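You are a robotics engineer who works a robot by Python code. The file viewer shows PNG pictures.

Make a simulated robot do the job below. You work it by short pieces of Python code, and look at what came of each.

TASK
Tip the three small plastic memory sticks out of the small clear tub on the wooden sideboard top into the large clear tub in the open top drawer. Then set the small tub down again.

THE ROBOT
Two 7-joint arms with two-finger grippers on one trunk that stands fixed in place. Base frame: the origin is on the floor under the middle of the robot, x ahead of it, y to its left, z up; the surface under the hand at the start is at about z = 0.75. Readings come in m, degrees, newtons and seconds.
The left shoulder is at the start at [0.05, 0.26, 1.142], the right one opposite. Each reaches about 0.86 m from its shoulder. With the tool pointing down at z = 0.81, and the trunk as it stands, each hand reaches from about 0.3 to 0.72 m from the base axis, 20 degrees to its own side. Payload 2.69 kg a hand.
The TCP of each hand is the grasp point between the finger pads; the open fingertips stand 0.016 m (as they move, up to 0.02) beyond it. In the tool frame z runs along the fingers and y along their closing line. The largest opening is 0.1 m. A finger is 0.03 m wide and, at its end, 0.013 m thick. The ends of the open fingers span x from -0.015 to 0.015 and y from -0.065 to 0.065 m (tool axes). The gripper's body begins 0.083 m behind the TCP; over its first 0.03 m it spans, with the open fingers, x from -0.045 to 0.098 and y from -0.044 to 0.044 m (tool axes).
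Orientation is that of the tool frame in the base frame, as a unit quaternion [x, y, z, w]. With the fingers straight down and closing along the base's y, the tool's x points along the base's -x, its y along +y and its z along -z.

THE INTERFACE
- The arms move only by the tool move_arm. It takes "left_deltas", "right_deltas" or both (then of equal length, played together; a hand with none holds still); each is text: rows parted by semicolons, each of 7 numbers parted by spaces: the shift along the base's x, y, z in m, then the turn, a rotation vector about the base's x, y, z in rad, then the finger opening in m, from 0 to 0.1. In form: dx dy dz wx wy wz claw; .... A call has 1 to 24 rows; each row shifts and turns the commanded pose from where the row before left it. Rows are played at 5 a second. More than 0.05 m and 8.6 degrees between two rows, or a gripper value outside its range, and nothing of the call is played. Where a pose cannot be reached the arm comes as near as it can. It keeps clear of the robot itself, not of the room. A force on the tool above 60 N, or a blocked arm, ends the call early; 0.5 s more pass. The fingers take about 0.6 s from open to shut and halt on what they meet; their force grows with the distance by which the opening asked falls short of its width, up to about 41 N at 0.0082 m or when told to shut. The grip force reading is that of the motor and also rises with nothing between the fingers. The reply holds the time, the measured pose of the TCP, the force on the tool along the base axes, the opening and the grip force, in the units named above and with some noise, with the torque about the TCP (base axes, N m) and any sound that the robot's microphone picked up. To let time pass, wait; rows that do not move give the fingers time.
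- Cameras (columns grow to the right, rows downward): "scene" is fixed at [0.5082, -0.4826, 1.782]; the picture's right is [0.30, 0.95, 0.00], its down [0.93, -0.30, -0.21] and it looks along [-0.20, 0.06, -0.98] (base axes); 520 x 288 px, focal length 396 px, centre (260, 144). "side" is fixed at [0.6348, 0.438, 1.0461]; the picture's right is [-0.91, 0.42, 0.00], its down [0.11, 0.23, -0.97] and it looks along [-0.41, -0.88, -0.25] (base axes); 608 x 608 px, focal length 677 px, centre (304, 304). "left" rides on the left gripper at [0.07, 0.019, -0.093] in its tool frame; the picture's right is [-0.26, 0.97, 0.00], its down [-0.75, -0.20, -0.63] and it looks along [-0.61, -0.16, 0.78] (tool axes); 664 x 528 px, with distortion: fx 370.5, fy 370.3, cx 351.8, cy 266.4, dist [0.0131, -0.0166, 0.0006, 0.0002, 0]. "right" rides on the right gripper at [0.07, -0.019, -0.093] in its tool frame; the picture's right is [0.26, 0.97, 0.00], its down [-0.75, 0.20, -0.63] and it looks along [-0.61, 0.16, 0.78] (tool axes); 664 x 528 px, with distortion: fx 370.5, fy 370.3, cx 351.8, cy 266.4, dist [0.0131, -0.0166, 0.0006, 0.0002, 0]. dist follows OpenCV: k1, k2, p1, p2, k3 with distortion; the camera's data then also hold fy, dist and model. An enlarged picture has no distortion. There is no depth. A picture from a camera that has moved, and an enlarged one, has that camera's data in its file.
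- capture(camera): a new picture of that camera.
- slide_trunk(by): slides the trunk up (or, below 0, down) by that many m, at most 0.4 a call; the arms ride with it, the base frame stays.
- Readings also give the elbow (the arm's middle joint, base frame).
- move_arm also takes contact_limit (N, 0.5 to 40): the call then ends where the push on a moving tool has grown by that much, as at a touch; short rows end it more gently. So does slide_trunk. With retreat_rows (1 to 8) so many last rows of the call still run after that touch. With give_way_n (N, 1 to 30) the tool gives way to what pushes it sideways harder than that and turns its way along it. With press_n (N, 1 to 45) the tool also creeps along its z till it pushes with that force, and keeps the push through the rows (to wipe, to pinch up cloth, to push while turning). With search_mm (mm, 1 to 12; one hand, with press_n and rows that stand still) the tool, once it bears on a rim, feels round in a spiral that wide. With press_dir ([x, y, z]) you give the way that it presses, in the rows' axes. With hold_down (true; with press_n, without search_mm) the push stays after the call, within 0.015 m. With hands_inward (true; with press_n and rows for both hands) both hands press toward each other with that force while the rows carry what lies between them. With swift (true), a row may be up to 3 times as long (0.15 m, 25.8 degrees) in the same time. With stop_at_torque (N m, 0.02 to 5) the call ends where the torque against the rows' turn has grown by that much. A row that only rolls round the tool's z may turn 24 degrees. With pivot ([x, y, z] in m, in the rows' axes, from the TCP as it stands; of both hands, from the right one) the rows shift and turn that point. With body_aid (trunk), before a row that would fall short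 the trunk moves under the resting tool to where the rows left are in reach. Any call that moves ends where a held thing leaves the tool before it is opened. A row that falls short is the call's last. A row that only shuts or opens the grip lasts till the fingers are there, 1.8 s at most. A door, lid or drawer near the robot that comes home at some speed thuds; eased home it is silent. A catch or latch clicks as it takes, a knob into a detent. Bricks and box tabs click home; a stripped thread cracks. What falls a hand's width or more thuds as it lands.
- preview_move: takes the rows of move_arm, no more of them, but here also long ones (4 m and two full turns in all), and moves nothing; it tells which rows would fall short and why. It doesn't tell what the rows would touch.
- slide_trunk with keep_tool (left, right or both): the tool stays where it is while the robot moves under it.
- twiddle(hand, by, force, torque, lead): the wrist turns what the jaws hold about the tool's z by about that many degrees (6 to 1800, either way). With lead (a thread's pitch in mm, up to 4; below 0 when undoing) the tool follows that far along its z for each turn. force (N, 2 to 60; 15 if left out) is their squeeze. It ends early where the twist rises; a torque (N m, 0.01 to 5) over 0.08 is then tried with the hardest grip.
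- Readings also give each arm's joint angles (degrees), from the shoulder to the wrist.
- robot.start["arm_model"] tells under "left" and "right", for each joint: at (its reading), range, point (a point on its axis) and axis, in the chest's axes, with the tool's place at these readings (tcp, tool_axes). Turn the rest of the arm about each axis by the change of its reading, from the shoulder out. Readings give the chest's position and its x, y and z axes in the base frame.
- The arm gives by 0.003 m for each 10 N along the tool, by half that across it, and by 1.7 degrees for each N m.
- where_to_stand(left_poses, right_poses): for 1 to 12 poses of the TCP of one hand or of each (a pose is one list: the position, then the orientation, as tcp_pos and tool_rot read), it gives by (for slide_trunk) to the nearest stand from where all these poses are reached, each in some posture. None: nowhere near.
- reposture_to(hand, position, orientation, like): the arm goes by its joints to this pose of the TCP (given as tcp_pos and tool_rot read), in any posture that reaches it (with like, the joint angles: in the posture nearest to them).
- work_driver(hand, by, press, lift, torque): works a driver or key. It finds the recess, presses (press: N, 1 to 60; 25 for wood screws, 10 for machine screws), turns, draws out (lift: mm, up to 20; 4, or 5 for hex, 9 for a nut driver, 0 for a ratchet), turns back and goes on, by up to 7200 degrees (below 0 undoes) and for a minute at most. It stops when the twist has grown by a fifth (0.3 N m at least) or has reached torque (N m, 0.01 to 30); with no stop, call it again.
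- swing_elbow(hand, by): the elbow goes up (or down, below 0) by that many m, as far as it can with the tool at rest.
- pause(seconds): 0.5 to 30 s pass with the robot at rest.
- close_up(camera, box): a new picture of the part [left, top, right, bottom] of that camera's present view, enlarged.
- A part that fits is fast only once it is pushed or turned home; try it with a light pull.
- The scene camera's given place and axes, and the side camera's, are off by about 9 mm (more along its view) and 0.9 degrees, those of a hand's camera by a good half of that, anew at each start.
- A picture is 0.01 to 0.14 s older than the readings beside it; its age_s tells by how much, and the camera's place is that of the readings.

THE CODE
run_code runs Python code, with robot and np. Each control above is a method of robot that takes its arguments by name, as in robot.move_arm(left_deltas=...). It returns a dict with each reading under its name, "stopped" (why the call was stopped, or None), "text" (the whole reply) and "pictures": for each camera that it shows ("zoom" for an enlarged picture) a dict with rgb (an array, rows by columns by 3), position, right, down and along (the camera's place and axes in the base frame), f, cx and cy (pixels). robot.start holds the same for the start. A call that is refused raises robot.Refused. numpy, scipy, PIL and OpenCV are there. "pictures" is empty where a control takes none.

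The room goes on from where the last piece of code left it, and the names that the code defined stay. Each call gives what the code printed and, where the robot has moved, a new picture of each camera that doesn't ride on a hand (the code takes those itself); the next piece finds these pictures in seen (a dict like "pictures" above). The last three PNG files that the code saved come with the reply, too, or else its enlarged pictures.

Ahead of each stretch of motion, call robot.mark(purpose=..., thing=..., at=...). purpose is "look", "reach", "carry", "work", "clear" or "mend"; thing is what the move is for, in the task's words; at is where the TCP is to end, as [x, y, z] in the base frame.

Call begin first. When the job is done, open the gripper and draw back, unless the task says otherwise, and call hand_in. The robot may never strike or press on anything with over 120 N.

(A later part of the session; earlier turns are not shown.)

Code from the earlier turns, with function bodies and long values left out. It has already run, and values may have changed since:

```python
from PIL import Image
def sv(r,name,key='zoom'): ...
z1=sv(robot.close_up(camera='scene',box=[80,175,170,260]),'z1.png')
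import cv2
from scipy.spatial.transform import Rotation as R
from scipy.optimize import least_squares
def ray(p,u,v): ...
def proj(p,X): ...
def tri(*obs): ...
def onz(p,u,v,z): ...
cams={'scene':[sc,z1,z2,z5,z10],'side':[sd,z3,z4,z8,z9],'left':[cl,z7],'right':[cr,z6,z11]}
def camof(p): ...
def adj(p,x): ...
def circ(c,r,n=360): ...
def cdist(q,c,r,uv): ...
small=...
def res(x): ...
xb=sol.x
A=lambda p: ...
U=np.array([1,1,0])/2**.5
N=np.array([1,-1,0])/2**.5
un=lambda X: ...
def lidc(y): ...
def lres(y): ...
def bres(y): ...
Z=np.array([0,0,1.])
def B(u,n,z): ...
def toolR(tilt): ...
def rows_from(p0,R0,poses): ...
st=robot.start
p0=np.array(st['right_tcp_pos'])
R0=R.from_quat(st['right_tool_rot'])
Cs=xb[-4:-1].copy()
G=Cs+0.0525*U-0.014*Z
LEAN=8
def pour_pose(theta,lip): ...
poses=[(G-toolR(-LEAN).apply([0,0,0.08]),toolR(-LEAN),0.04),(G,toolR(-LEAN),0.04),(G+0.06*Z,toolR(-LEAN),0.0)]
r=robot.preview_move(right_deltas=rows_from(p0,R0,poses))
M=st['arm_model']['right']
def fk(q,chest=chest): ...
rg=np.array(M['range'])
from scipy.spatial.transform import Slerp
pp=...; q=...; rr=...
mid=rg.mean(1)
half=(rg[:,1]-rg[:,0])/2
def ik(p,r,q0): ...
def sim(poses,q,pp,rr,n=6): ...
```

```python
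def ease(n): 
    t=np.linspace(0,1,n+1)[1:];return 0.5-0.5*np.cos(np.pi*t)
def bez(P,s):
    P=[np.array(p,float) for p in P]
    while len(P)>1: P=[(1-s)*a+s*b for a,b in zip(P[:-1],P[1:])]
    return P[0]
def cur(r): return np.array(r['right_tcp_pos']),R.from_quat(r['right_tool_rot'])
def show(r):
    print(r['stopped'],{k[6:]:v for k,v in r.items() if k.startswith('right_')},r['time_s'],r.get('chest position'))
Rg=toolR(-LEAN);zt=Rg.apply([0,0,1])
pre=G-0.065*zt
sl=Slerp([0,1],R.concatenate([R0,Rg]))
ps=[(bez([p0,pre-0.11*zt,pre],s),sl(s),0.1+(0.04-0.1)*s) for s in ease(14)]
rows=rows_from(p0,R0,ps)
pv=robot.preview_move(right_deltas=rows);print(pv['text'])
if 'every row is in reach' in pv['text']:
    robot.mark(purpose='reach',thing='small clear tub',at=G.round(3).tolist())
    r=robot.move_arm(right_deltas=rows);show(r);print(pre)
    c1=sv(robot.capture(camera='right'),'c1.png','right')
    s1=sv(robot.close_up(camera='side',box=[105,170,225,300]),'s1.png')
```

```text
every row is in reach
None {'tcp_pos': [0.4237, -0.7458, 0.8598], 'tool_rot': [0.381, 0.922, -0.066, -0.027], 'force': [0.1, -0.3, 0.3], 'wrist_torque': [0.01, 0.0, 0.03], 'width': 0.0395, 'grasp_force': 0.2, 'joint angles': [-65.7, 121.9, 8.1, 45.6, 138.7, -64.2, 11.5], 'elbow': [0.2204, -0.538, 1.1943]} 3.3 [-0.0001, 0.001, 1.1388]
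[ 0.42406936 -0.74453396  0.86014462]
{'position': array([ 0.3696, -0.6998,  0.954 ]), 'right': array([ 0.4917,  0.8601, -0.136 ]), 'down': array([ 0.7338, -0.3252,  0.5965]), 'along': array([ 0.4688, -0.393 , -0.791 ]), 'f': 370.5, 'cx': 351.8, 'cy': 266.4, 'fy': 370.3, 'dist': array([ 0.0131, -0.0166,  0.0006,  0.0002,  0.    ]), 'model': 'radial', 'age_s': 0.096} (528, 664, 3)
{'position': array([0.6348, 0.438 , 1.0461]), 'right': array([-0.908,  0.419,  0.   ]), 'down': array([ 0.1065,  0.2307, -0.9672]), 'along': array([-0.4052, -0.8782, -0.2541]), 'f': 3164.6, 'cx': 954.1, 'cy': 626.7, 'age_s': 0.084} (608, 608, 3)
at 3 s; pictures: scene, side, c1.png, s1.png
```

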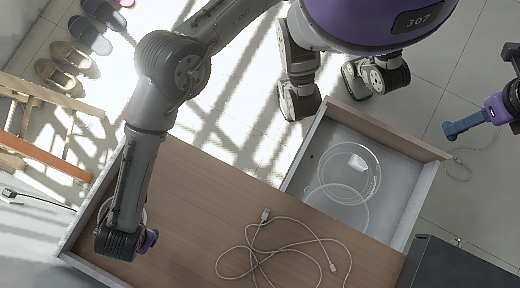

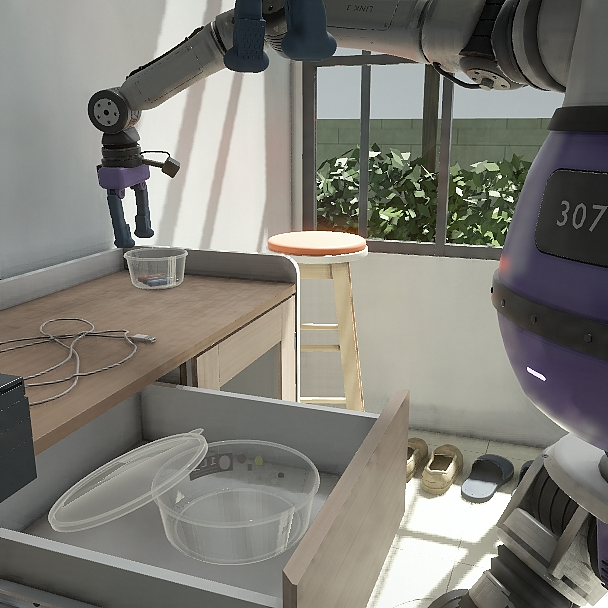

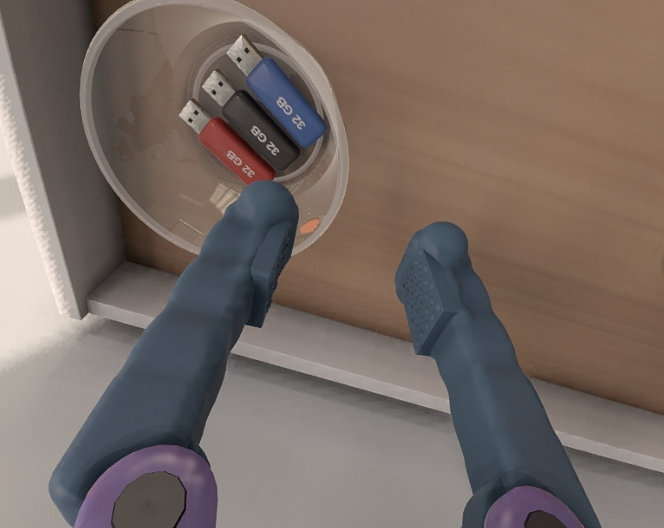

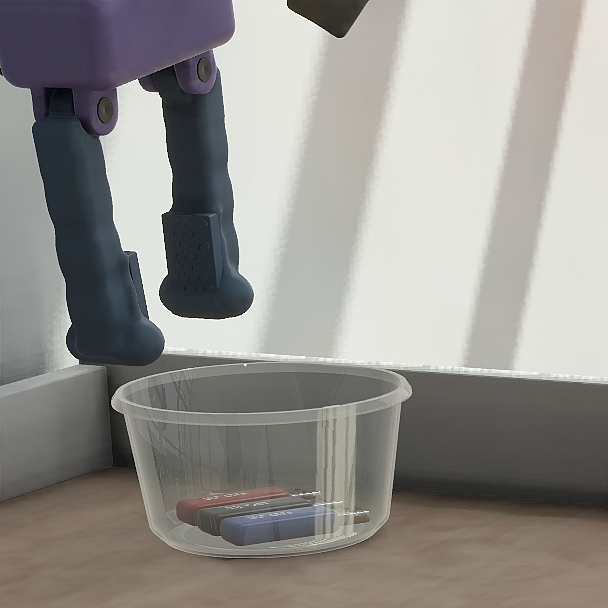

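```python
cams['right'].append(c1);cams['side'].append(s1)
obs=[(c1,[(80,95),(349,170),(130,207),(320,235),(320,72),(100,28),(262,14),(175,245)]),(s1,[(111,403),(412,390)]),(z1,small[0][1])]
def rr_(y):
    o=[]
    for p,uv in obs:
        w=0.002 if p is c1 else 0.002
        o+=list(cdist(A(p),y[:3],y[3],np.array(uv,float))/p['f']/w)
    return o
f=least_squares(rr_,xb[-4:],x_scale=0.01);print(f.x.round(4),un(f.x[:3]),f.fun.round(1))
im=c1['rgb'].copy()
for P,col in((circ(f.x[:3],f.x[3],90),(0,255,0)),(np.array([G,cur(r)[0]]),(255,0,0))):
    for u,v in proj(A(c1),P): cv2.circle(im,(int(u),int(v)),1 if len(P)>5 else 3,col,-1)
Image.fromarray(im).save('o1.png')
p1,R1=cur(r)
print(robot.preview_move(right_deltas=rows_from(p1,R1,[(p1+(G-p1)*s,Rg,0.04) for s in ease(5)]))['text'])
print(robot.preview_move(right_deltas=rows_from(p1,R1,poses[1:]))['text'])
# posture family
def fam(p,r_,q0,j,vals):
    q=np.array(q0,float)
    for v in vals:
        def ff(x):
            a,b,_=fk(x);return np.concatenate([(a-p)*1000,(b*r_.inv()).as_rotvec()*300,[x[j]-v],(x-q)*0.001])
        s=least_squares(ff,q);q=s.x
        print(q.round(0),round(np.linalg.norm(s.fun[:6]),1),fk(q)[2][3].round(3))
fam(G,Rg,r['right_joint angles'],1,range(120,40,-8))
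```

```text
[ 0.3793 -0.7956  0.8092  0.0569] [-0.2944  0.8308  0.8092] [ 0.3  0.   0.5 -2.9  0.4 -1.6  0.7  3.1  0.4  1.3 -2.4  5.4  1.1  0.4]
right hand would fall short: row 2, 3, 4, 5 (row 2: joint 1 at its end (1 is at the shoulder); short by 0.014 m and 0.0 degrees; another posture of the arm reaches the last pose; with body_aid the robot looks for a place from which the rows are in reach)
right hand would fall short: row 1, 2, 5, 6, 7, 8, 9 (row 1: joint 1 at its end (1 is at the shoulder); short by 0.06 m and 0.0 degrees; another posture of the arm reaches the last pose; with body_aid the robot looks for a place from which the rows are in reach)
[-84. 120.  25.  38. 135. -62.  11.] 0.0 [ 0.222 -0.542  1.142]
[-110.  112.   90.   39.   92.  -75.   17.] 0.2 [ 0.184 -0.558  1.092]
[-110.  111.   90.   40.   92.  -74.   18.] 2.8 [ 0.179 -0.56   1.094]
[-110.  110.   90.   42.   92.  -74.   18.] 5.2 [ 0.175 -0.563  1.095]
[-110.  110.   90.   44.   91.  -74.   19.] 7.5 [ 0.171 -0.564  1.097]
[-110.  109.   90.   45.   91.  -73.   20.] 9.7 [ 0.167 -0.566  1.098]
[-110.  108.   90.   46.   91.  -73.   20.] 11.9 [ 0.163 -0.568  1.099]
[-110.  108.   90.   47.   91.  -73.   21.] 13.9 [ 0.16  -0.569  1.1  ]
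[-110.  107.   90.   48.   91.  -73.   21.] 15.9 [ 0.157 -0.57   1.102]
[-110.  106.   90.   49.   91.  -72.   22.] 17.9 [ 0.154 -0.572  1.103]
at 3 s; pictures: scene, side, o1.png
```

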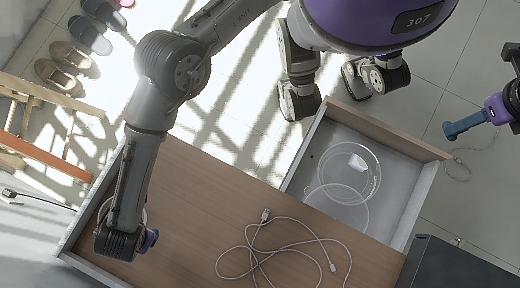

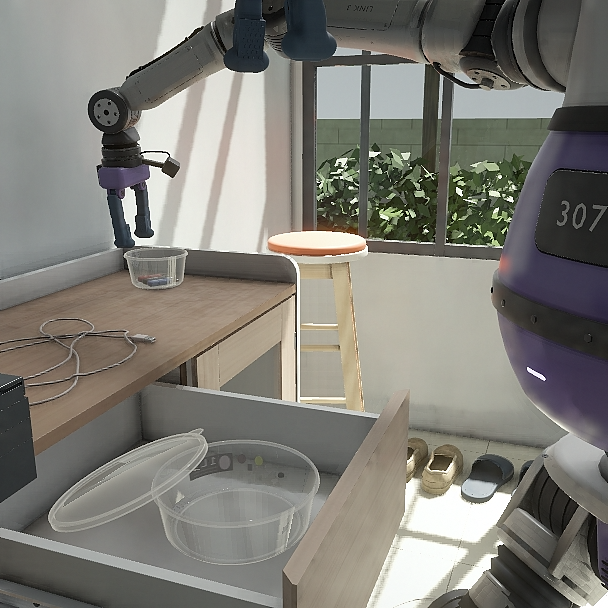

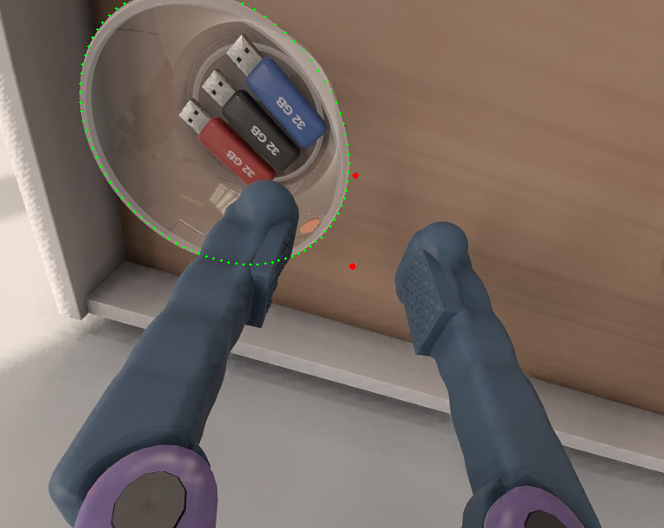

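```python
def tp(u,n,z,th): return (B(u,n,z),toolR(th-LEAN),0.0)
tail=[(*pour_pose(th,l),0.0) for th,l in [(75,B(0.185,0.425,0.71)),(95,B(0.19,0.425,0.70)),(115,B(0.19,0.425,0.705)),(130,B(0.19,0.425,0.74))]]
cands={
'a':[tp(-0.22,0.6,0.87,0),tp(-0.12,0.45,0.86,15),tp(0.08,0.425,0.85,45)],
'b':[tp(-0.22,0.6,0.87,10),tp(-0.12,0.45,0.86,40),tp(0.08,0.425,0.85,60)],
'c':[tp(-0.12,0.68,0.89,25),tp(0.0,0.53,0.88,50),tp(0.12,0.44,0.86,65)],
'd':[tp(-0.05,0.75,0.87,20),tp(0.1,0.6,0.87,40),tp(0.2,0.48,0.86,60)],
'e':[tp(-0.15,0.65,0.87,30),tp(-0.04,0.48,0.86,55),tp(0.1,0.425,0.85,65)],
}
for dz in (0,0.07,0.14,0.19):
  for k,c in cands.items():
    P=[(p+dz*Z,r_,w) for p,r_,w in c+tail]
    print(dz,k,robot.preview_move(right_deltas=rows_from(p1,R1,P))['text'][:170])
```

```text
0 a every row is in reach
0 b right hand would fall short: row 4, 5, 6, 7 (row 4: joint 1, 2 at its end (1 is at the shoulder); short by 0.076 m and 8.0 degrees; another posture of the arm reaches the
0 c right hand would fall short: row 4, 5, 6, 7 (row 4: joint 1, 2 at its end (1 is at the shoulder); short by 0.066 m and 5.0 degrees; another posture of the arm reaches the
0 d right hand would fall short: row 4, 5, 6, 7 (row 4: joint 1, 2 at its end (1 is at the shoulder); short by 0.046 m and 9.0 degrees; another posture of the arm reaches the
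0 e right hand would fall short: row 4, 5, 6, 7 (row 4: joint 1, 2 at its end (1 is at the shoulder); short by 0.081 m and 6.0 degrees; another posture of the arm reaches the
0.07 a right hand would fall short: row 2, 3 (row 2: joint 4 at its end (1 is at the shoulder); short by 0.01 m and 1.0 degrees; another posture of the arm reaches the last pose
0.07 b right hand would fall short: row 3, 4 (row 3: joint 4 at its end (1 is at the shoulder); short by 0.163 m and 16.0 degrees; another posture of the arm reaches the last po
0.07 c right hand would fall short: row 5, 6, 7 (row 5: joint 1, 2 at its end (1 is at the shoulder); short by 0.027 m and 17.0 degrees; another posture of the arm reaches the l
0.07 d right hand would fall short: row 5, 6, 7 (row 5: joint 1, 2 at its end (1 is at the shoulder); short by 0.027 m and 17.0 degrees; another posture of the arm reaches the l
0.07 e every row is in reach
0.14 a right hand would fall short: row 3, 4 (row 3: joint 4 at its end (1 is at the shoulder); short by 0.192 m and 29.0 degrees; another posture of the arm reaches the last po
0.14 b right hand would fall short: row 3, 4, 5 (row 3: joint 4 at its end (1 is at the shoulder); short by 0.181 m and 18.0 degrees; another posture of the arm reaches the last
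0.14 c every row is in reach
0.14 d right hand would fall short: row 6, 7 (row 6: joint 1, 2 at its end (1 is at the shoulder); short by 0.025 m and 14.0 degrees; another posture of the arm reaches the last
0.14 e right hand would fall short: row 3, 4 (row 3: joint 4 at its end (1 is at the shoulder); short by 0.085 m and 6.0 degrees; another posture of the arm reaches the last pos
0.19 a right hand would fall short: row 7 (row 7: joint 1, 2 at its end (1 is at the shoulder); short by 0.025 m and 12.0 degrees; another posture of the arm reaches the last po
0.19 b right hand would fall short: row 3, 4, 5, 6 (row 3: joint 4 at its end (1 is at the shoulder); short by 0.15 m and 15.0 degrees; another posture of the arm reaches the la
0.19 c right hand would fall short: row 7 (row 7: joint 1, 2 at its end (1 is at the shoulder); short by 0.024 m and 12.0 degrees; another posture of the arm reaches the last po
0.19 d right hand would fall short: row 7 (row 7: joint 1, 2 at its end (1 is at the shoulder); short by 0.024 m and 12.0 degrees; another posture of the arm reaches the last po
0.19 e right hand would fall short: row 3, 4 (row 3: joint 4 at its end (1 is at the shoulder); short by 0.082 m and 5.0 degrees; another posture of the arm reaches the last pos
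at 3 s; pictures: scene, side
```

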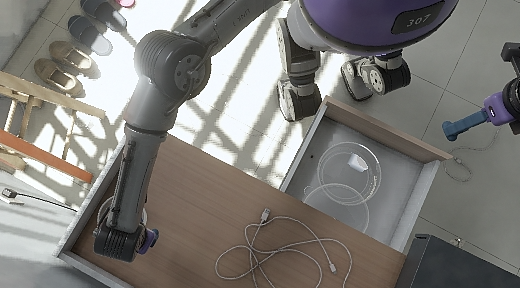

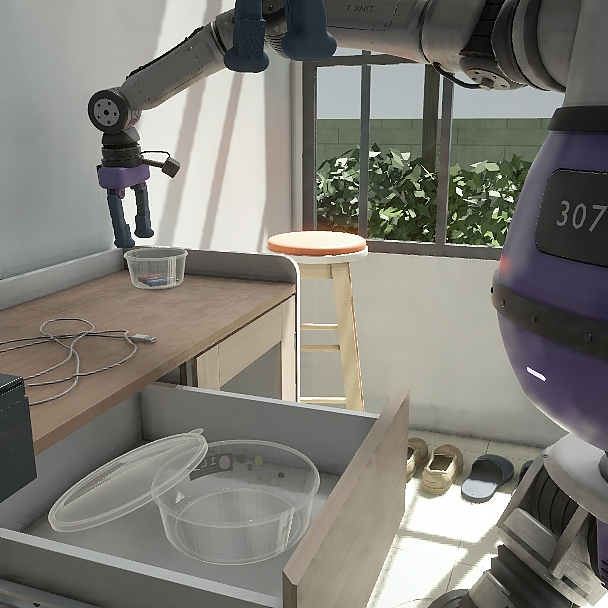

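```python
c2=sv(robot.close_up(camera='right',box=[60,0,500,370]),'c2.png')
c3=sv(robot.close_up(camera='right',box=[220,150,490,370]),'c3.png')
Rm=R1.as_matrix()
for y in(-0.0265,0.0265,0):
    X=p1+Rm@np.array([0,y,0.018]);print(y,proj(A(s1),X),proj(s1,X))
```

```text
{'position': array([ 0.3696, -0.6998,  0.954 ]), 'right': array([ 0.4917,  0.8601, -0.136 ]), 'down': array([ 0.7338, -0.3252,  0.5965]), 'along': array([ 0.4688, -0.393 , -0.791 ]), 'f': 520.7, 'cx': 434.7, 'cy': 378.0, 'age_s': 0.096} (524, 664, 3)
{'position': array([ 0.3696, -0.6998,  0.954 ]), 'right': array([ 0.4917,  0.8601, -0.136 ]), 'down': array([ 0.7338, -0.3252,  0.5965]), 'along': array([ 0.4688, -0.393 , -0.791 ]), 'f': 882.0, 'cx': 324.4, 'cy': 277.0, 'age_s': 0.096} (524, 664, 3)
-0.0265 [[207.43231505 312.13844234]] [[179.06048518 340.6237215 ]]
0.0265 [[128.52794515 354.54621662]] [[ 99.00245313 383.51397743]]
0 [[168.74101994 332.93338325]] [[139.80740786 361.65314839]]
at 3 s; pictures: c2.png, c3.png
```

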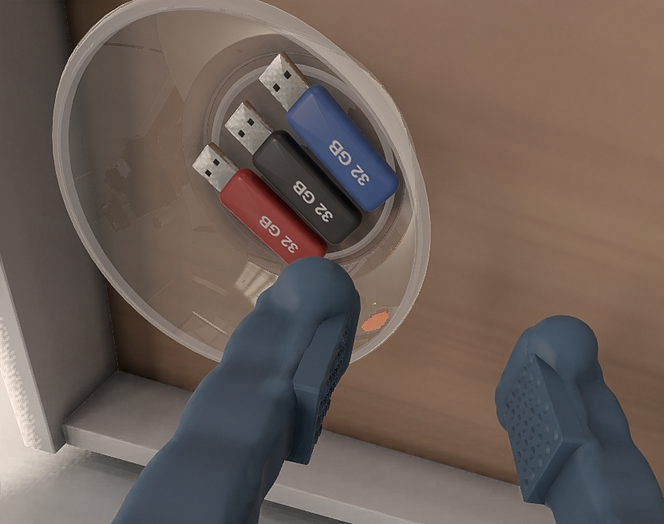

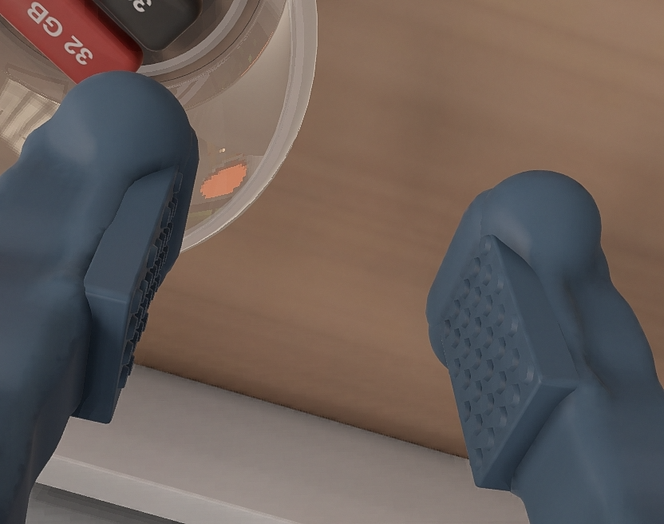

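```python
def adj2(p,x):
    q=dict(p);q['position']=np.array(p['position'])+x[:3];r_=R.from_rotvec(x[3:6])
    for k in('right','down','along'): q[k]=r_.apply(np.array(p[k],float))
    return q
rimuv=np.array([(52,140),(63,70),(90,22),(58,195),(85,255),(125,300),(175,339),(215,361),(360,360),(400,325),(423,280),(431,230),(425,170),(400,110),(360,58),(310,20),(275,2)],float)
def r3(x):
    a,zt_,zb,w=x[6:10];c=x[10:14];o=list(x[:3]/0.003)+list(x[3:6]/np.radians(0.3))
    q=adj2(c3,x)
    for X,uv in [((a,-w,zt_),(130,295)),((-a,-w,zt_),(110,423)),((a,-w,zb),(181,168)),((a,w,zt_),(541,378)),((-a,w,zt_),(477,486)),((a,w,zb),(490,236))]:
        o+=list((proj(q,p1+Rm@np.array(X))[0]-uv)/3)
    o+=[(w-0.02)/0.001]
    o+=list(cdist(adj2(c2,x),c[:3],c[3],rimuv)/2)
    # side view, shifted so that the fingertips agree
    o+=list(cdist(A(s1),c[:3],c[3],np.array([(111,403),(412,390)],float)+[6,-8])/4)
    o+=[(c[3]-0.0585)/0.001,(c[2]-0.808)/0.002]
    return np.array(o)
f3=least_squares(r3,[0]*6+[0.008,-0.015,0.012,0.02,0.379,-0.795,0.808,0.058],x_scale=0.01)
print(f3.x.round(4),un(f3.x[10:13]));print(f3.fun.round(1))
```

```text
[-1.200e-03  9.000e-04  7.000e-04  8.600e-03  9.700e-03 -1.700e-03
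  9.800e-03 -2.200e-02  5.600e-03  2.270e-02  3.775e-01 -7.947e-01
  8.079e-01  5.820e-02] [-0.295   0.8288  0.8079]
[-0.4  0.3  0.2  1.6  1.8 -0.3  2.   1.6  1.4  0.1 -3.4 -1.6 -1.6  0.1
 -1.1 -0.2  2.6  0.   2.7 -0.9 -1.8 -0.5  1.6  2.3  0.5 -0.2  0.2 -0.3
 -1.1 -1.2 -0.7  0.9  1.5  1.4 -0.1 -0.7 -0.5  1.4 -0.3 -0.1]
at 3 s; pictures: none, as the robot has not moved
```

```python
Cs=B(-0.295,0.829,0.809);G=Cs+0.053*U-0.013*Z
tgt=np.array([G[0],G[1],p1[2]])
rows=rows_from(p1,R1,[(p1+(tgt-p1)*s,Rg,0.04) for s in (0.5,1)])
pv=robot.preview_move(right_deltas=rows);print(pv['text'])
if 'every row is in reach' in pv['text']:
    robot.mark(purpose='reach',thing='small clear tub',at=G.round(3).tolist())
    r=robot.move_arm(right_deltas=rows);show(r)
    if np.linalg.norm(cur(r)[0][:2]-G[:2])<0.004:
        r=robot.slide_trunk(by=float(G[2]-cur(r)[0][2]),contact_limit=6);show(r);print(G)
        c4=sv(robot.capture(camera='right'),'c4.png','right')
        s2=sv(robot.close_up(camera='side',box=[105,190,215,300]),'s2.png')
```

```text
every row is in reach
None {'tcp_pos': [0.4155, -0.7561, 0.8594], 'tool_rot': [0.382, 0.922, -0.063, -0.026], 'force': [0.1, 0.6, 0.3], 'wrist_torque': [-0.01, 0.0, -0.02], 'width': 0.0395, 'grasp_force': 0.1, 'joint angles': [-66.0, 123.6, 1.0, 44.0, 147.5, -62.7, 6.9], 'elbow': [0.2222, -0.5344, 1.2002]} 4.2 [-0.0009, -0.0001, 1.1406]
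None {'tcp_pos': [0.4152, -0.7564, 0.7948], 'tool_rot': [0.382, 0.922, -0.063, -0.026], 'force': [0.2, -0.4, 0.1], 'wrist_torque': [-0.03, -0.02, 0.02], 'width': 0.0395, 'grasp_force': 0.0, 'joint angles': [-66.2, 124.0, -0.3, 44.0, 149.0, -62.3, 6.4], 'elbow': [0.2265, -0.5325, 1.1358]} 8.7 [0.0004, 0.0, 1.0785]
[ 0.41507168 -0.75731136  0.796     ]
{'position': array([ 0.3592, -0.7101,  0.8899]), 'right': array([ 0.4946,  0.8589, -0.1332]), 'down': array([ 0.7314, -0.3285,  0.5976]), 'along': array([ 0.4696, -0.3929, -0.7906]), 'f': 370.5, 'cx': 351.8, 'cy': 266.4, 'fy': 370.3, 'dist': array([ 0.0131, -0.0166,  0.0006,  0.0002,  0.    ]), 'model': 'radial', 'age_s': 0.096} (528, 664, 3)
{'position': array([0.6348, 0.438 , 1.0461]), 'right': array([-0.908,  0.419,  0.   ]), 'down': array([ 0.1065,  0.2307, -0.9672]), 'along': array([-0.4052, -0.8782, -0.2541]), 'f': 3739.9, 'cx': 1099.9, 'cy': 630.1, 'age_s': 0.084} (608, 608, 3)
at 9 s; pictures: scene, side, c4.png, s2.png
```

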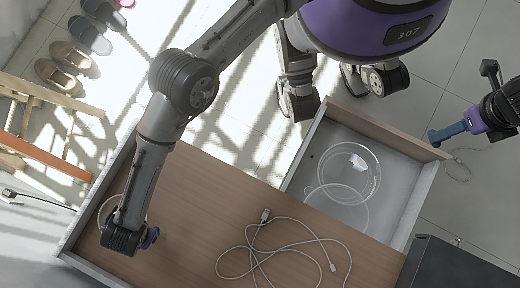

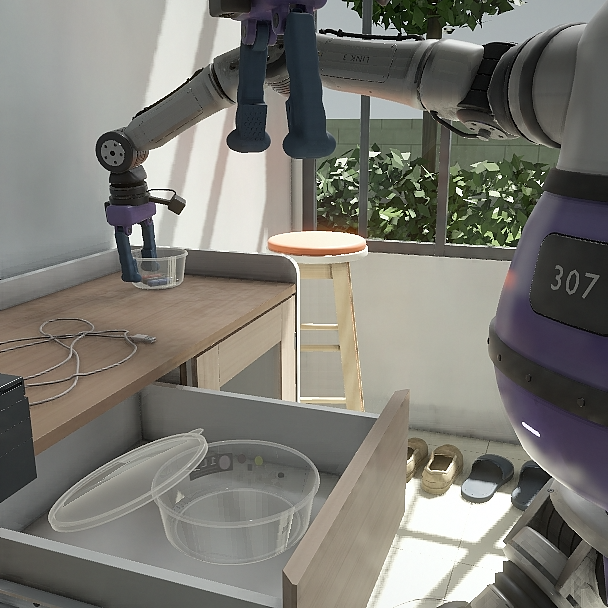

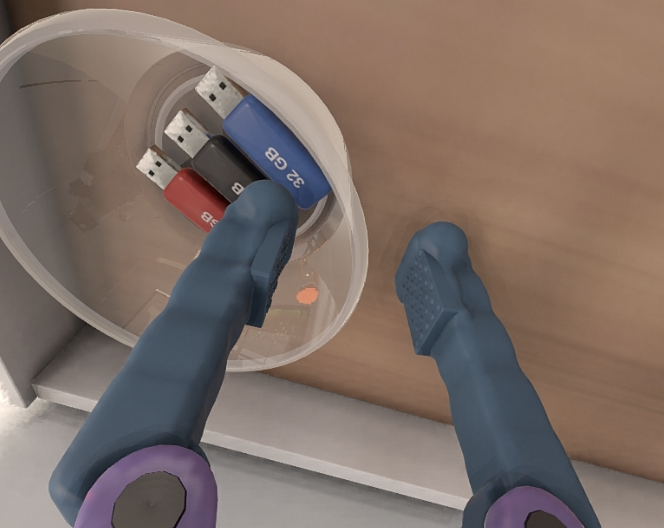

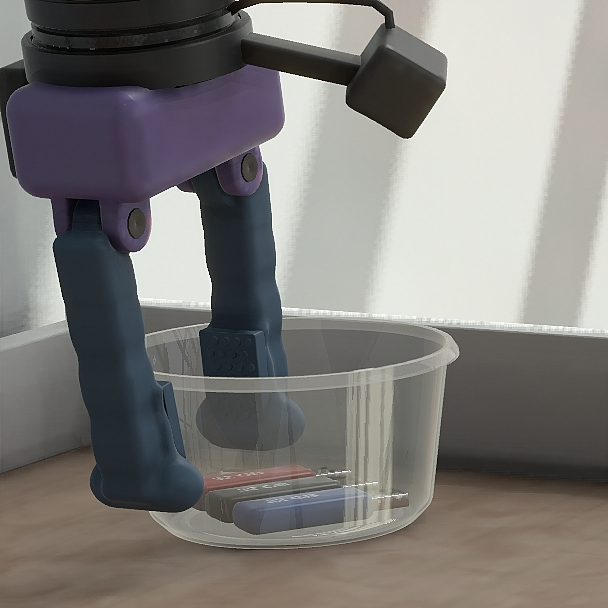

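```python
r=robot.move_arm(right_deltas='0 0 0 0 0 0 0.025; 0 0 0 0 0 0 0.012; 0 0 0 0 0 0 0');show(r)
pg,Rgr=cur(r)
c5=sv(robot.capture(camera='right'),'c5.png','right')
s3=sv(robot.close_up(camera='side',box=[105,190,215,300]),'s3.png')
```

```text
None {'tcp_pos': [0.4152, -0.7563, 0.795], 'tool_rot': [0.382, 0.922, -0.063, -0.026], 'force': [-1.2, -0.4, 0.4], 'mean force': [0.03, 0.07, 0.14], 'wrist_torque': [0.0, -0.03, 0.02], 'width': 0.0039, 'grasp_force': 38.2, 'joint angles': [-66.2, 124.1, -0.3, 44.0, 149.0, -62.3, 6.4], 'elbow': [0.2265, -0.5325, 1.1358]} 10.1 [0.0003, 0.0001, 1.0785]
{'position': array([ 0.3592, -0.71  ,  0.8901]), 'right': array([ 0.4945,  0.8589, -0.1333]), 'down': array([ 0.7313, -0.3283,  0.5978]), 'along': array([ 0.4698, -0.3931, -0.7905]), 'f': 370.5, 'cx': 351.8, 'cy': 266.4, 'fy': 370.3, 'dist': array([ 0.0131, -0.0166,  0.0006,  0.0002,  0.    ]), 'model': 'radial', 'age_s': 0.102} (528, 664, 3)
{'position': array([0.6348, 0.438 , 1.0461]), 'right': array([-0.908,  0.419,  0.   ]), 'down': array([ 0.1065,  0.2307, -0.9672]), 'along': array([-0.4052, -0.8782, -0.2541]), 'f': 3739.9, 'cx': 1099.9, 'cy': 630.1, 'age_s': 0.09} (608, 608, 3)
at 10 s; pictures: scene, side, c5.png, s3.png
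```

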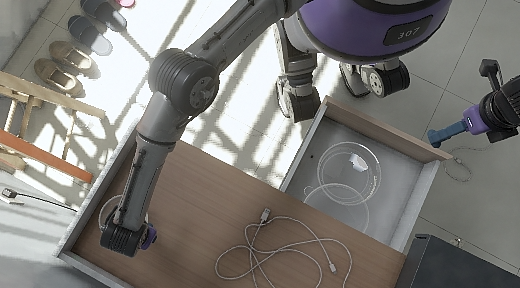

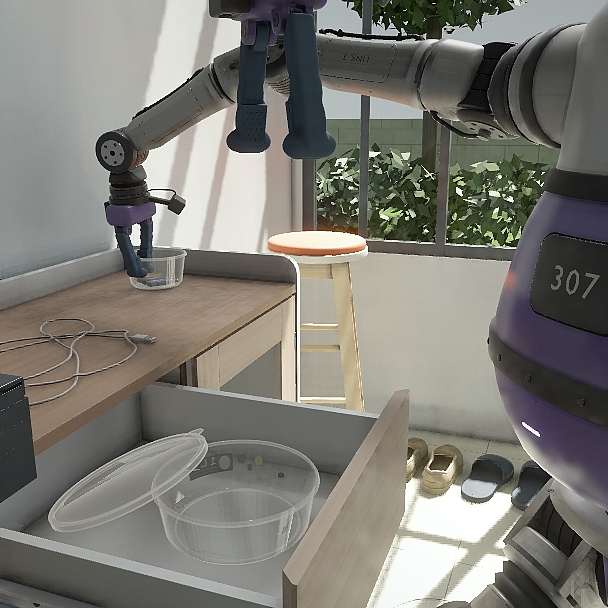

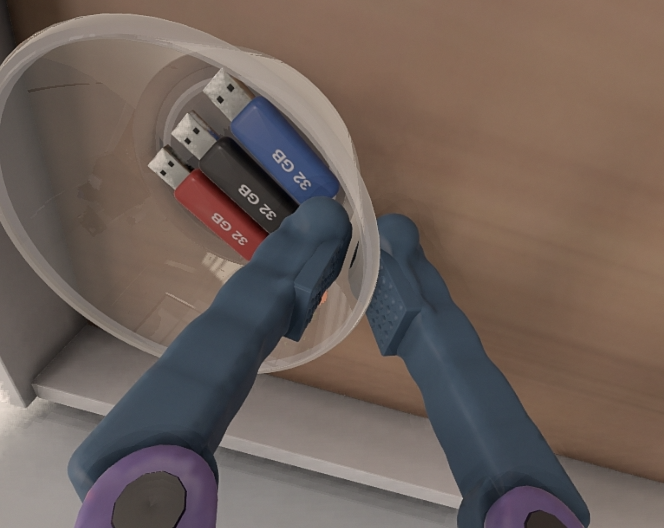

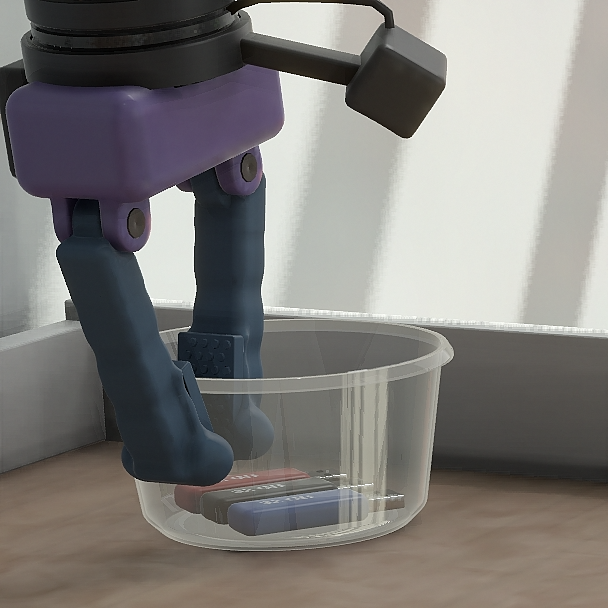

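```python
from scipy.interpolate import PchipInterpolator,CubicSpline
import time
def path(keys,n,easing=False):
    K=np.array(keys,float)
    d=np.r_[0,np.cumsum(np.sqrt((np.diff(K[:,:3],axis=0)**2).sum(1)+(np.diff(K[:,3])*0.0045)**2))]
    f=PchipInterpolator(d,K);s=(ease(n) if easing else np.linspace(0,1,n+1)[1:])*d[-1]
    return [tp(*k) for k in f(s)]
def key(th,l):
    p,_=pour_pose(th,l);return [*un(p),th]
tailk=[key(75,B(0.185,0.425,0.71)),key(95,B(0.19,0.425,0.70)),key(115,B(0.19,0.425,0.705)),key(130,B(0.19,0.425,0.74))]
print(np.round(tailk,3))
k0=[[*un(pg),0],[-0.238,0.815,0.855,0]]
t0=time.time();out={}
for dz in (0,):
 for (u1,n1) in [(-0.22,0.62),(-0.16,0.64),(-0.10,0.66)]:
  for (u2,n2) in [(-0.12,0.45),(-0.04,0.47),(0.03,0.5)]:
   for (t1,t2,t3) in [(0,10,40),(5,25,52),(20,45,62)]:
    keys=k0+[[u1,n1,0.865,t1],[u2,n2,0.86,t2],[0.12,0.43,0.845,t3]]+tailk
    tx=robot.preview_move(right_deltas=rows_from(pg,Rgr,path(keys,24)))['text']
    print((u1,n1),(u2,n2),(t1,t2,t3),tx[:150].replace('right hand would fall short:',''))
print(time.time()-t0)
```

```text
[[2.26e-01 4.25e-01 8.13e-01 7.50e+01]
 [1.93e-01 4.25e-01 8.11e-01 9.50e+01]
 [1.55e-01 4.25e-01 8.10e-01 1.15e+02]
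 [1.29e-01 4.25e-01 8.33e-01 1.30e+02]]
(-0.22, 0.62) (-0.12, 0.45) (0, 10, 40)  row 9, 10, 11 (row 9: joint 4 at its end (1 is at the shoulder); short by 0.007 m and 1.0 degrees; another posture of the
(-0.22, 0.62) (-0.12, 0.45) (5, 25, 52)  row 10, 11, 12, 13, 14 (row 10: joint 4 at its end (1 is at the shoulder); short by 0.012 m and 2.0 degrees; another post
(-0.22, 0.62) (-0.12, 0.45) (20, 45, 62)  row 13, 14 (row 13: joint 4 at its end (1 is at the shoulder); short by 0.037 m and 2.0 degrees; another posture of the a
(-0.22, 0.62) (-0.04, 0.47) (0, 10, 40)  row 17, 18, 19, 20, 21, 22, 23, 24 (row 17: joint 1, 7 at its end (1 is at the shoulder); short by 0.013 m and 3.0 degree
(-0.22, 0.62) (-0.04, 0.47) (5, 25, 52)  row 19, 20, 21, 22, 23, 24 (row 19: joint 1, 2 at its end (1 is at the shoulder); short by 0.004 m and 5.0 degrees; anoth
(-0.22, 0.62) (-0.04, 0.47) (20, 45, 62)  row 19, 20, 21, 22, 23, 24 (row 19: joint 1, 2 at its end (1 is at the shoulder); short by 0.006 m and 6.0 degrees; anoth
(-0.22, 0.62) (0.03, 0.5) (0, 10, 40)  row 17, 18, 19, 20, 21, 22, 23, 24 (row 17: joint 1, 7 at its end (1 is at the shoulder); short by 0.013 m and 3.0 degree
(-0.22, 0.62) (0.03, 0.5) (5, 25, 52)  row 19, 20, 21, 22, 23, 24 (row 19: joint 1, 2 at its end (1 is at the shoulder); short by 0.004 m and 5.0 degrees; anoth
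(-0.22, 0.62) (0.03, 0.5) (20, 45, 62)  row 19, 20, 21, 22, 23, 24 (row 19: joint 1, 2 at its end (1 is at the shoulder); short by 0.006 m and 7.0 degrees; anoth
(-0.16, 0.64) (-0.12, 0.45) (0, 10, 40)  row 9, 10, 11, 12 (row 9: joint 4 at its end (1 is at the shoulder); short by 0.007 m and 1.0 degrees; another posture of
(-0.16, 0.64) (-0.12, 0.45) (5, 25, 52)  row 10, 11, 12, 13, 14 (row 10: joint 4 at its end (1 is at the shoulder); short by 0.011 m and 2.0 degrees; another post
(-0.16, 0.64) (-0.12, 0.45) (20, 45, 62)  row 13, 14 (row 13: joint 4 at its end (1 is at the shoulder); short by 0.024 m and 1.0 degrees; another posture of the a
(-0.16, 0.64) (-0.04, 0.47) (0, 10, 40)  row 17, 18, 19, 20, 21, 22, 23, 24 (row 17: joint 1, 7 at its end (1 is at the shoulder); short by 0.017 m and 5.0 degree
(-0.16, 0.64) (-0.04, 0.47) (5, 25, 52)  row 19, 20, 21, 22, 23, 24 (row 19: joint 1, 2 at its end (1 is at the shoulder); short by 0.006 m and 7.0 degrees; anoth
(-0.16, 0.64) (-0.04, 0.47) (20, 45, 62)  row 19, 20, 21, 22, 23, 24 (row 19: joint 1, 2 at its end (1 is at the shoulder); short by 0.009 m and 8.0 degrees; anoth
(-0.16, 0.64) (0.03, 0.5) (0, 10, 40)  row 17, 18, 19, 20, 21, 22, 23, 24 (row 17: joint 1, 7 at its end (1 is at the shoulder); short by 0.02 m and 6.0 degrees
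(-0.16, 0.64) (0.03, 0.5) (5, 25, 52)  row 19, 20, 21, 22, 23, 24 (row 19: joint 1, 2 at its end (1 is at the shoulder); short by 0.008 m and 7.0 degrees; anoth
(-0.16, 0.64) (0.03, 0.5) (20, 45, 62)  row 19, 20, 21, 22, 23, 24 (row 19: joint 1, 2 at its end (1 is at the shoulder); short by 0.012 m and 9.0 degrees; anoth
(-0.1, 0.66) (-0.12, 0.45) (0, 10, 40)  row 10, 11, 12, 13 (row 10: joint 4 at its end (1 is at the shoulder); short by 0.01 m and 2.0 degrees; another posture o
(-0.1, 0.66) (-0.12, 0.45) (5, 25, 52)  row 10, 11, 12, 13, 14, 15 (row 10: joint 4 at its end (1 is at the shoulder); short by 0.004 m and 1.0 degrees; another 
(-0.1, 0.66) (-0.12, 0.45) (20, 45, 62)  row 13, 14, 15 (row 13: joint 4 at its end (1 is at the shoulder); short by 0.01 m and 1.0 degrees; another posture of th
(-0.1, 0.66) (-0.04, 0.47) (0, 10, 40)  row 17, 18, 19, 20, 21, 22, 23, 24 (row 17: joint 1, 7 at its end (1 is at the shoulder); short by 0.016 m and 5.0 degree
(-0.1, 0.66) (-0.04, 0.47) (5, 25, 52)  row 19, 20, 21, 22, 23, 24 (row 19: joint 1, 2 at its end (1 is at the shoulder); short by 0.006 m and 6.0 degrees; anoth
(-0.1, 0.66) (-0.04, 0.47) (20, 45, 62)  row 19, 20, 21, 22, 23, 24 (row 19: joint 1, 2 at its end (1 is at the shoulder); short by 0.008 m and 7.0 degrees; anoth
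(-0.1, 0.66) (0.03, 0.5) (0, 10, 40)  row 17, 18, 19, 20, 21, 22, 23, 24 (row 17: joint 1, 7 at its end (1 is at the shoulder); short by 0.024 m and 6.0 degree
(-0.1, 0.66) (0.03, 0.5) (5, 25, 52)  row 19, 20, 21, 22, 23, 24 (row 19: joint 1, 2 at its end (1 is at the shoulder); short by 0.009 m and 8.0 degrees; anoth
(-0.1, 0.66) (0.03, 0.5) (20, 45, 62)  row 19, 20, 21, 22, 23, 24 (row 19: joint 1, 2 at its end (1 is at the shoulder); short by 0.012 m and 9.0 degrees; anoth
11.878324031829834
at 10 s; pictures: scene, side
```

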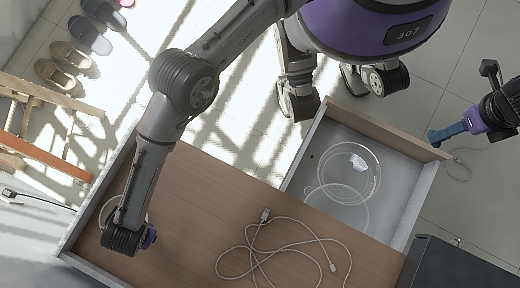

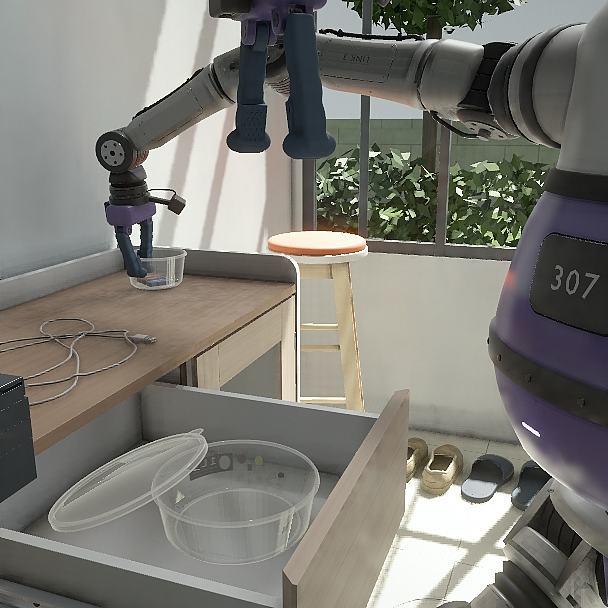

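```python
import re
def short(tx):
    if 'every row' in tx: return 'OK'
    m=re.search(r'short: (row [\d, ]+)\(row \d+: ([^(;]*).*?short by ([\d.]+) m and ([\d.]+)',tx)
    return ' '.join(m.groups()) if m else tx[:150]
for dz in (0.063,0.10):
 for (u1,n1,u2,n2) in [(-0.2,0.62,-0.12,0.45),(-0.17,0.63,-0.08,0.46),(-0.15,0.63,-0.04,0.47),(-0.12,0.65,0.0,0.49)]:
   for (t1,t2,t3) in [(0,10,40),(5,25,52),(20,45,62)]:
    keys=[[*un(pg+dz*Z),0]]+[[u1,n1,0.865,t1],[u2,n2,0.85,t2],[0.12,0.43,0.84,t3]]+tailk
    P=[(p-dz*Z,r_,w) for p,r_,w in path(keys,24)]
    tx=robot.preview_move(right_deltas=rows_from(pg,Rgr,P))['text']
    print(dz,(u1,n1),(u2,n2),(t1,t2,t3),short(tx))
```

```text
0.063 (-0.2, 0.62) (-0.12, 0.45) (0, 10, 40) row 16, 17, 18, 19, 20, 21, 22, 23, 24  joint 1, 7 at its end  0.022 5.0
0.063 (-0.2, 0.62) (-0.12, 0.45) (5, 25, 52) row 17, 18, 19, 20, 21, 22, 23, 24  joint 1, 2 at its end  0.018 3.0
0.063 (-0.2, 0.62) (-0.12, 0.45) (20, 45, 62) row 17, 18, 19, 20, 21, 22, 23, 24  joint 1, 2 at its end  0.029 2.0
0.063 (-0.17, 0.63) (-0.08, 0.46) (0, 10, 40) row 16, 17, 18, 19, 20, 21, 22, 23, 24  joint 1, 7 at its end  0.03 7.0
0.063 (-0.17, 0.63) (-0.08, 0.46) (5, 25, 52) row 17, 18, 19, 20, 21, 22, 23, 24  joint 1, 2 at its end  0.025 5.0
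0.063 (-0.17, 0.63) (-0.08, 0.46) (20, 45, 62) row 17, 18, 19, 20, 21, 22, 23, 24  joint 1, 2 at its end  0.036 4.0
0.063 (-0.15, 0.63) (-0.04, 0.47) (0, 10, 40) row 16, 17, 18, 19, 20, 21, 22, 23, 24  joint 1, 7 at its end  0.035 8.0
0.063 (-0.15, 0.63) (-0.04, 0.47) (5, 25, 52) row 17, 18, 19, 20, 21, 22, 23, 24  joint 1, 2 at its end  0.031 6.0
0.063 (-0.15, 0.63) (-0.04, 0.47) (20, 45, 62) row 17, 18, 19, 20, 21, 22, 23, 24  joint 1, 2 at its end  0.044 4.0
0.063 (-0.12, 0.65) (0.0, 0.49) (0, 10, 40) row 15, 16, 17, 18, 19, 20, 21, 22, 23, 24  joint 1, 7 at its end  0.007 2.0
0.063 (-0.12, 0.65) (0.0, 0.49) (5, 25, 52) row 17, 18, 19, 20, 21, 22, 23, 24  joint 1, 2 at its end  0.034 7.0
0.063 (-0.12, 0.65) (0.0, 0.49) (20, 45, 62) row 16, 17, 18, 19, 20, 21, 22, 23, 24  joint 1, 2 at its end  0.012 1.0
0.1 (-0.2, 0.62) (-0.12, 0.45) (0, 10, 40) row 15, 16, 17, 18, 19, 20, 21, 22, 23, 24  joint 1, 7 at its end  0.012 3.0
0.1 (-0.2, 0.62) (-0.12, 0.45) (5, 25, 52) row 16, 17, 18, 19, 20, 21, 22, 23, 24  joint 1, 2 at its end  0.02 3.0
0.1 (-0.2, 0.62) (-0.12, 0.45) (20, 45, 62) row 16, 17, 18, 19, 20, 21, 22, 23, 24  joint 1 at its end  0.042 3.0
0.1 (-0.17, 0.63) (-0.08, 0.46) (0, 10, 40) row 15, 16, 17, 18, 19, 20, 21, 22, 23, 24  joint 1, 7 at its end  0.021 5.0
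0.1 (-0.17, 0.63) (-0.08, 0.46) (5, 25, 52) row 16, 17, 18, 19, 20, 21, 22, 23, 24  joint 1, 2 at its end  0.031 5.0
0.1 (-0.17, 0.63) (-0.08, 0.46) (20, 45, 62) row 15, 16, 17, 18, 19, 20, 21, 22, 23, 24  joint 1, 2 at its end  0.007 0.0
0.1 (-0.15, 0.63) (-0.04, 0.47) (0, 10, 40) row 15, 16, 17, 18, 19, 20, 21, 22, 23, 24  joint 1, 7 at its end  0.029 7.0
0.1 (-0.15, 0.63) (-0.04, 0.47) (5, 25, 52) row 16, 17, 18, 19, 20, 21, 22, 23, 24  joint 1, 2 at its end  0.039 6.0
0.1 (-0.15, 0.63) (-0.04, 0.47) (20, 45, 62) row 15, 16, 17, 18, 19, 20, 21, 22, 23, 24  joint 1 at its end  0.016 2.0
0.1 (-0.12, 0.65) (0.0, 0.49) (0, 10, 40) row 15, 16, 17, 18, 19, 20, 21, 22, 23, 24  joint 1, 7 at its end  0.033 8.0
0.1 (-0.12, 0.65) (0.0, 0.49) (5, 25, 52) row 15, 16, 17, 18, 19, 20, 21, 22, 23, 24  joint 1, 2 at its end  0.004 1.0
0.1 (-0.12, 0.65) (0.0, 0.49) (20, 45, 62) row 15, 16, 17, 18, 19, 20, 21, 22, 23, 24  joint 1, 2 at its end  0.021 2.0
at 10 s; pictures: scene, side
```

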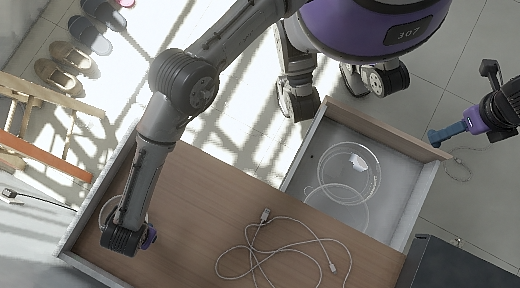

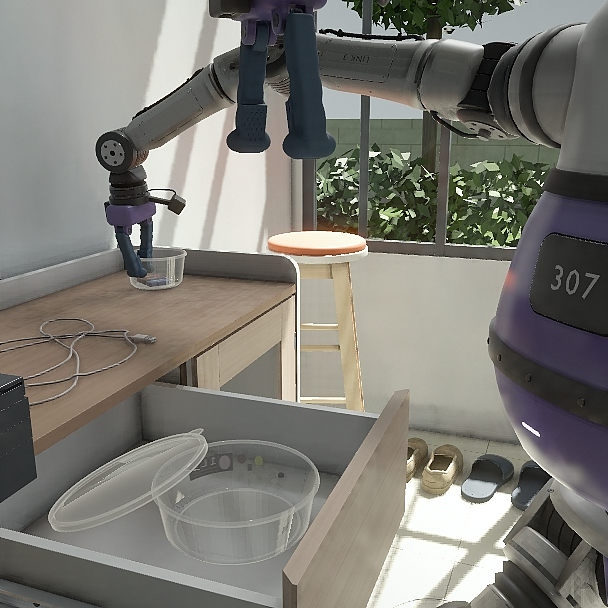

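```python
rng=np.random.default_rng(0)
def mk(x):
    u1,n1,t1,u2,n2,z2,t2,u3,z3,t3=x
    return k0+[[u1,n1,0.86,t1],[u2,n2,z2,t2],[u3,0.43,z3,t3]]+tailk
lo=np.array([-0.25,0.60,0,-0.16,0.44,0.82,5,0.04,0.82,35]);hi=np.array([-0.12,0.68,25,-0.03,0.52,0.87,50,0.14,0.86,65])
okl=[];t0=time.time();allr=[]
for i in range(110):
    x=lo+(hi-lo)*rng.random(10)
    if not x[2]<x[6]<x[9]: continue
    s=short(robot.preview_move(right_deltas=rows_from(pg,Rgr,path(mk(x),24)))['text'])
    allr.append((x,s))
    if s=='OK': okl.append(x);print(x.round(3).tolist())
print(len(allr),len(okl),time.time()-t0)
```

```text
[-0.137, 0.625, 12.702, -0.083, 0.498, 0.827, 17.639, 0.113, 0.843, 61.998]
[-0.123, 0.629, 2.088, -0.074, 0.497, 0.839, 14.512, 0.081, 0.838, 64.859]
[-0.172, 0.612, 9.147, -0.048, 0.477, 0.837, 20.343, 0.122, 0.838, 63.451]
86 3 34.08152651786804
at 10 s; pictures: scene, side
```

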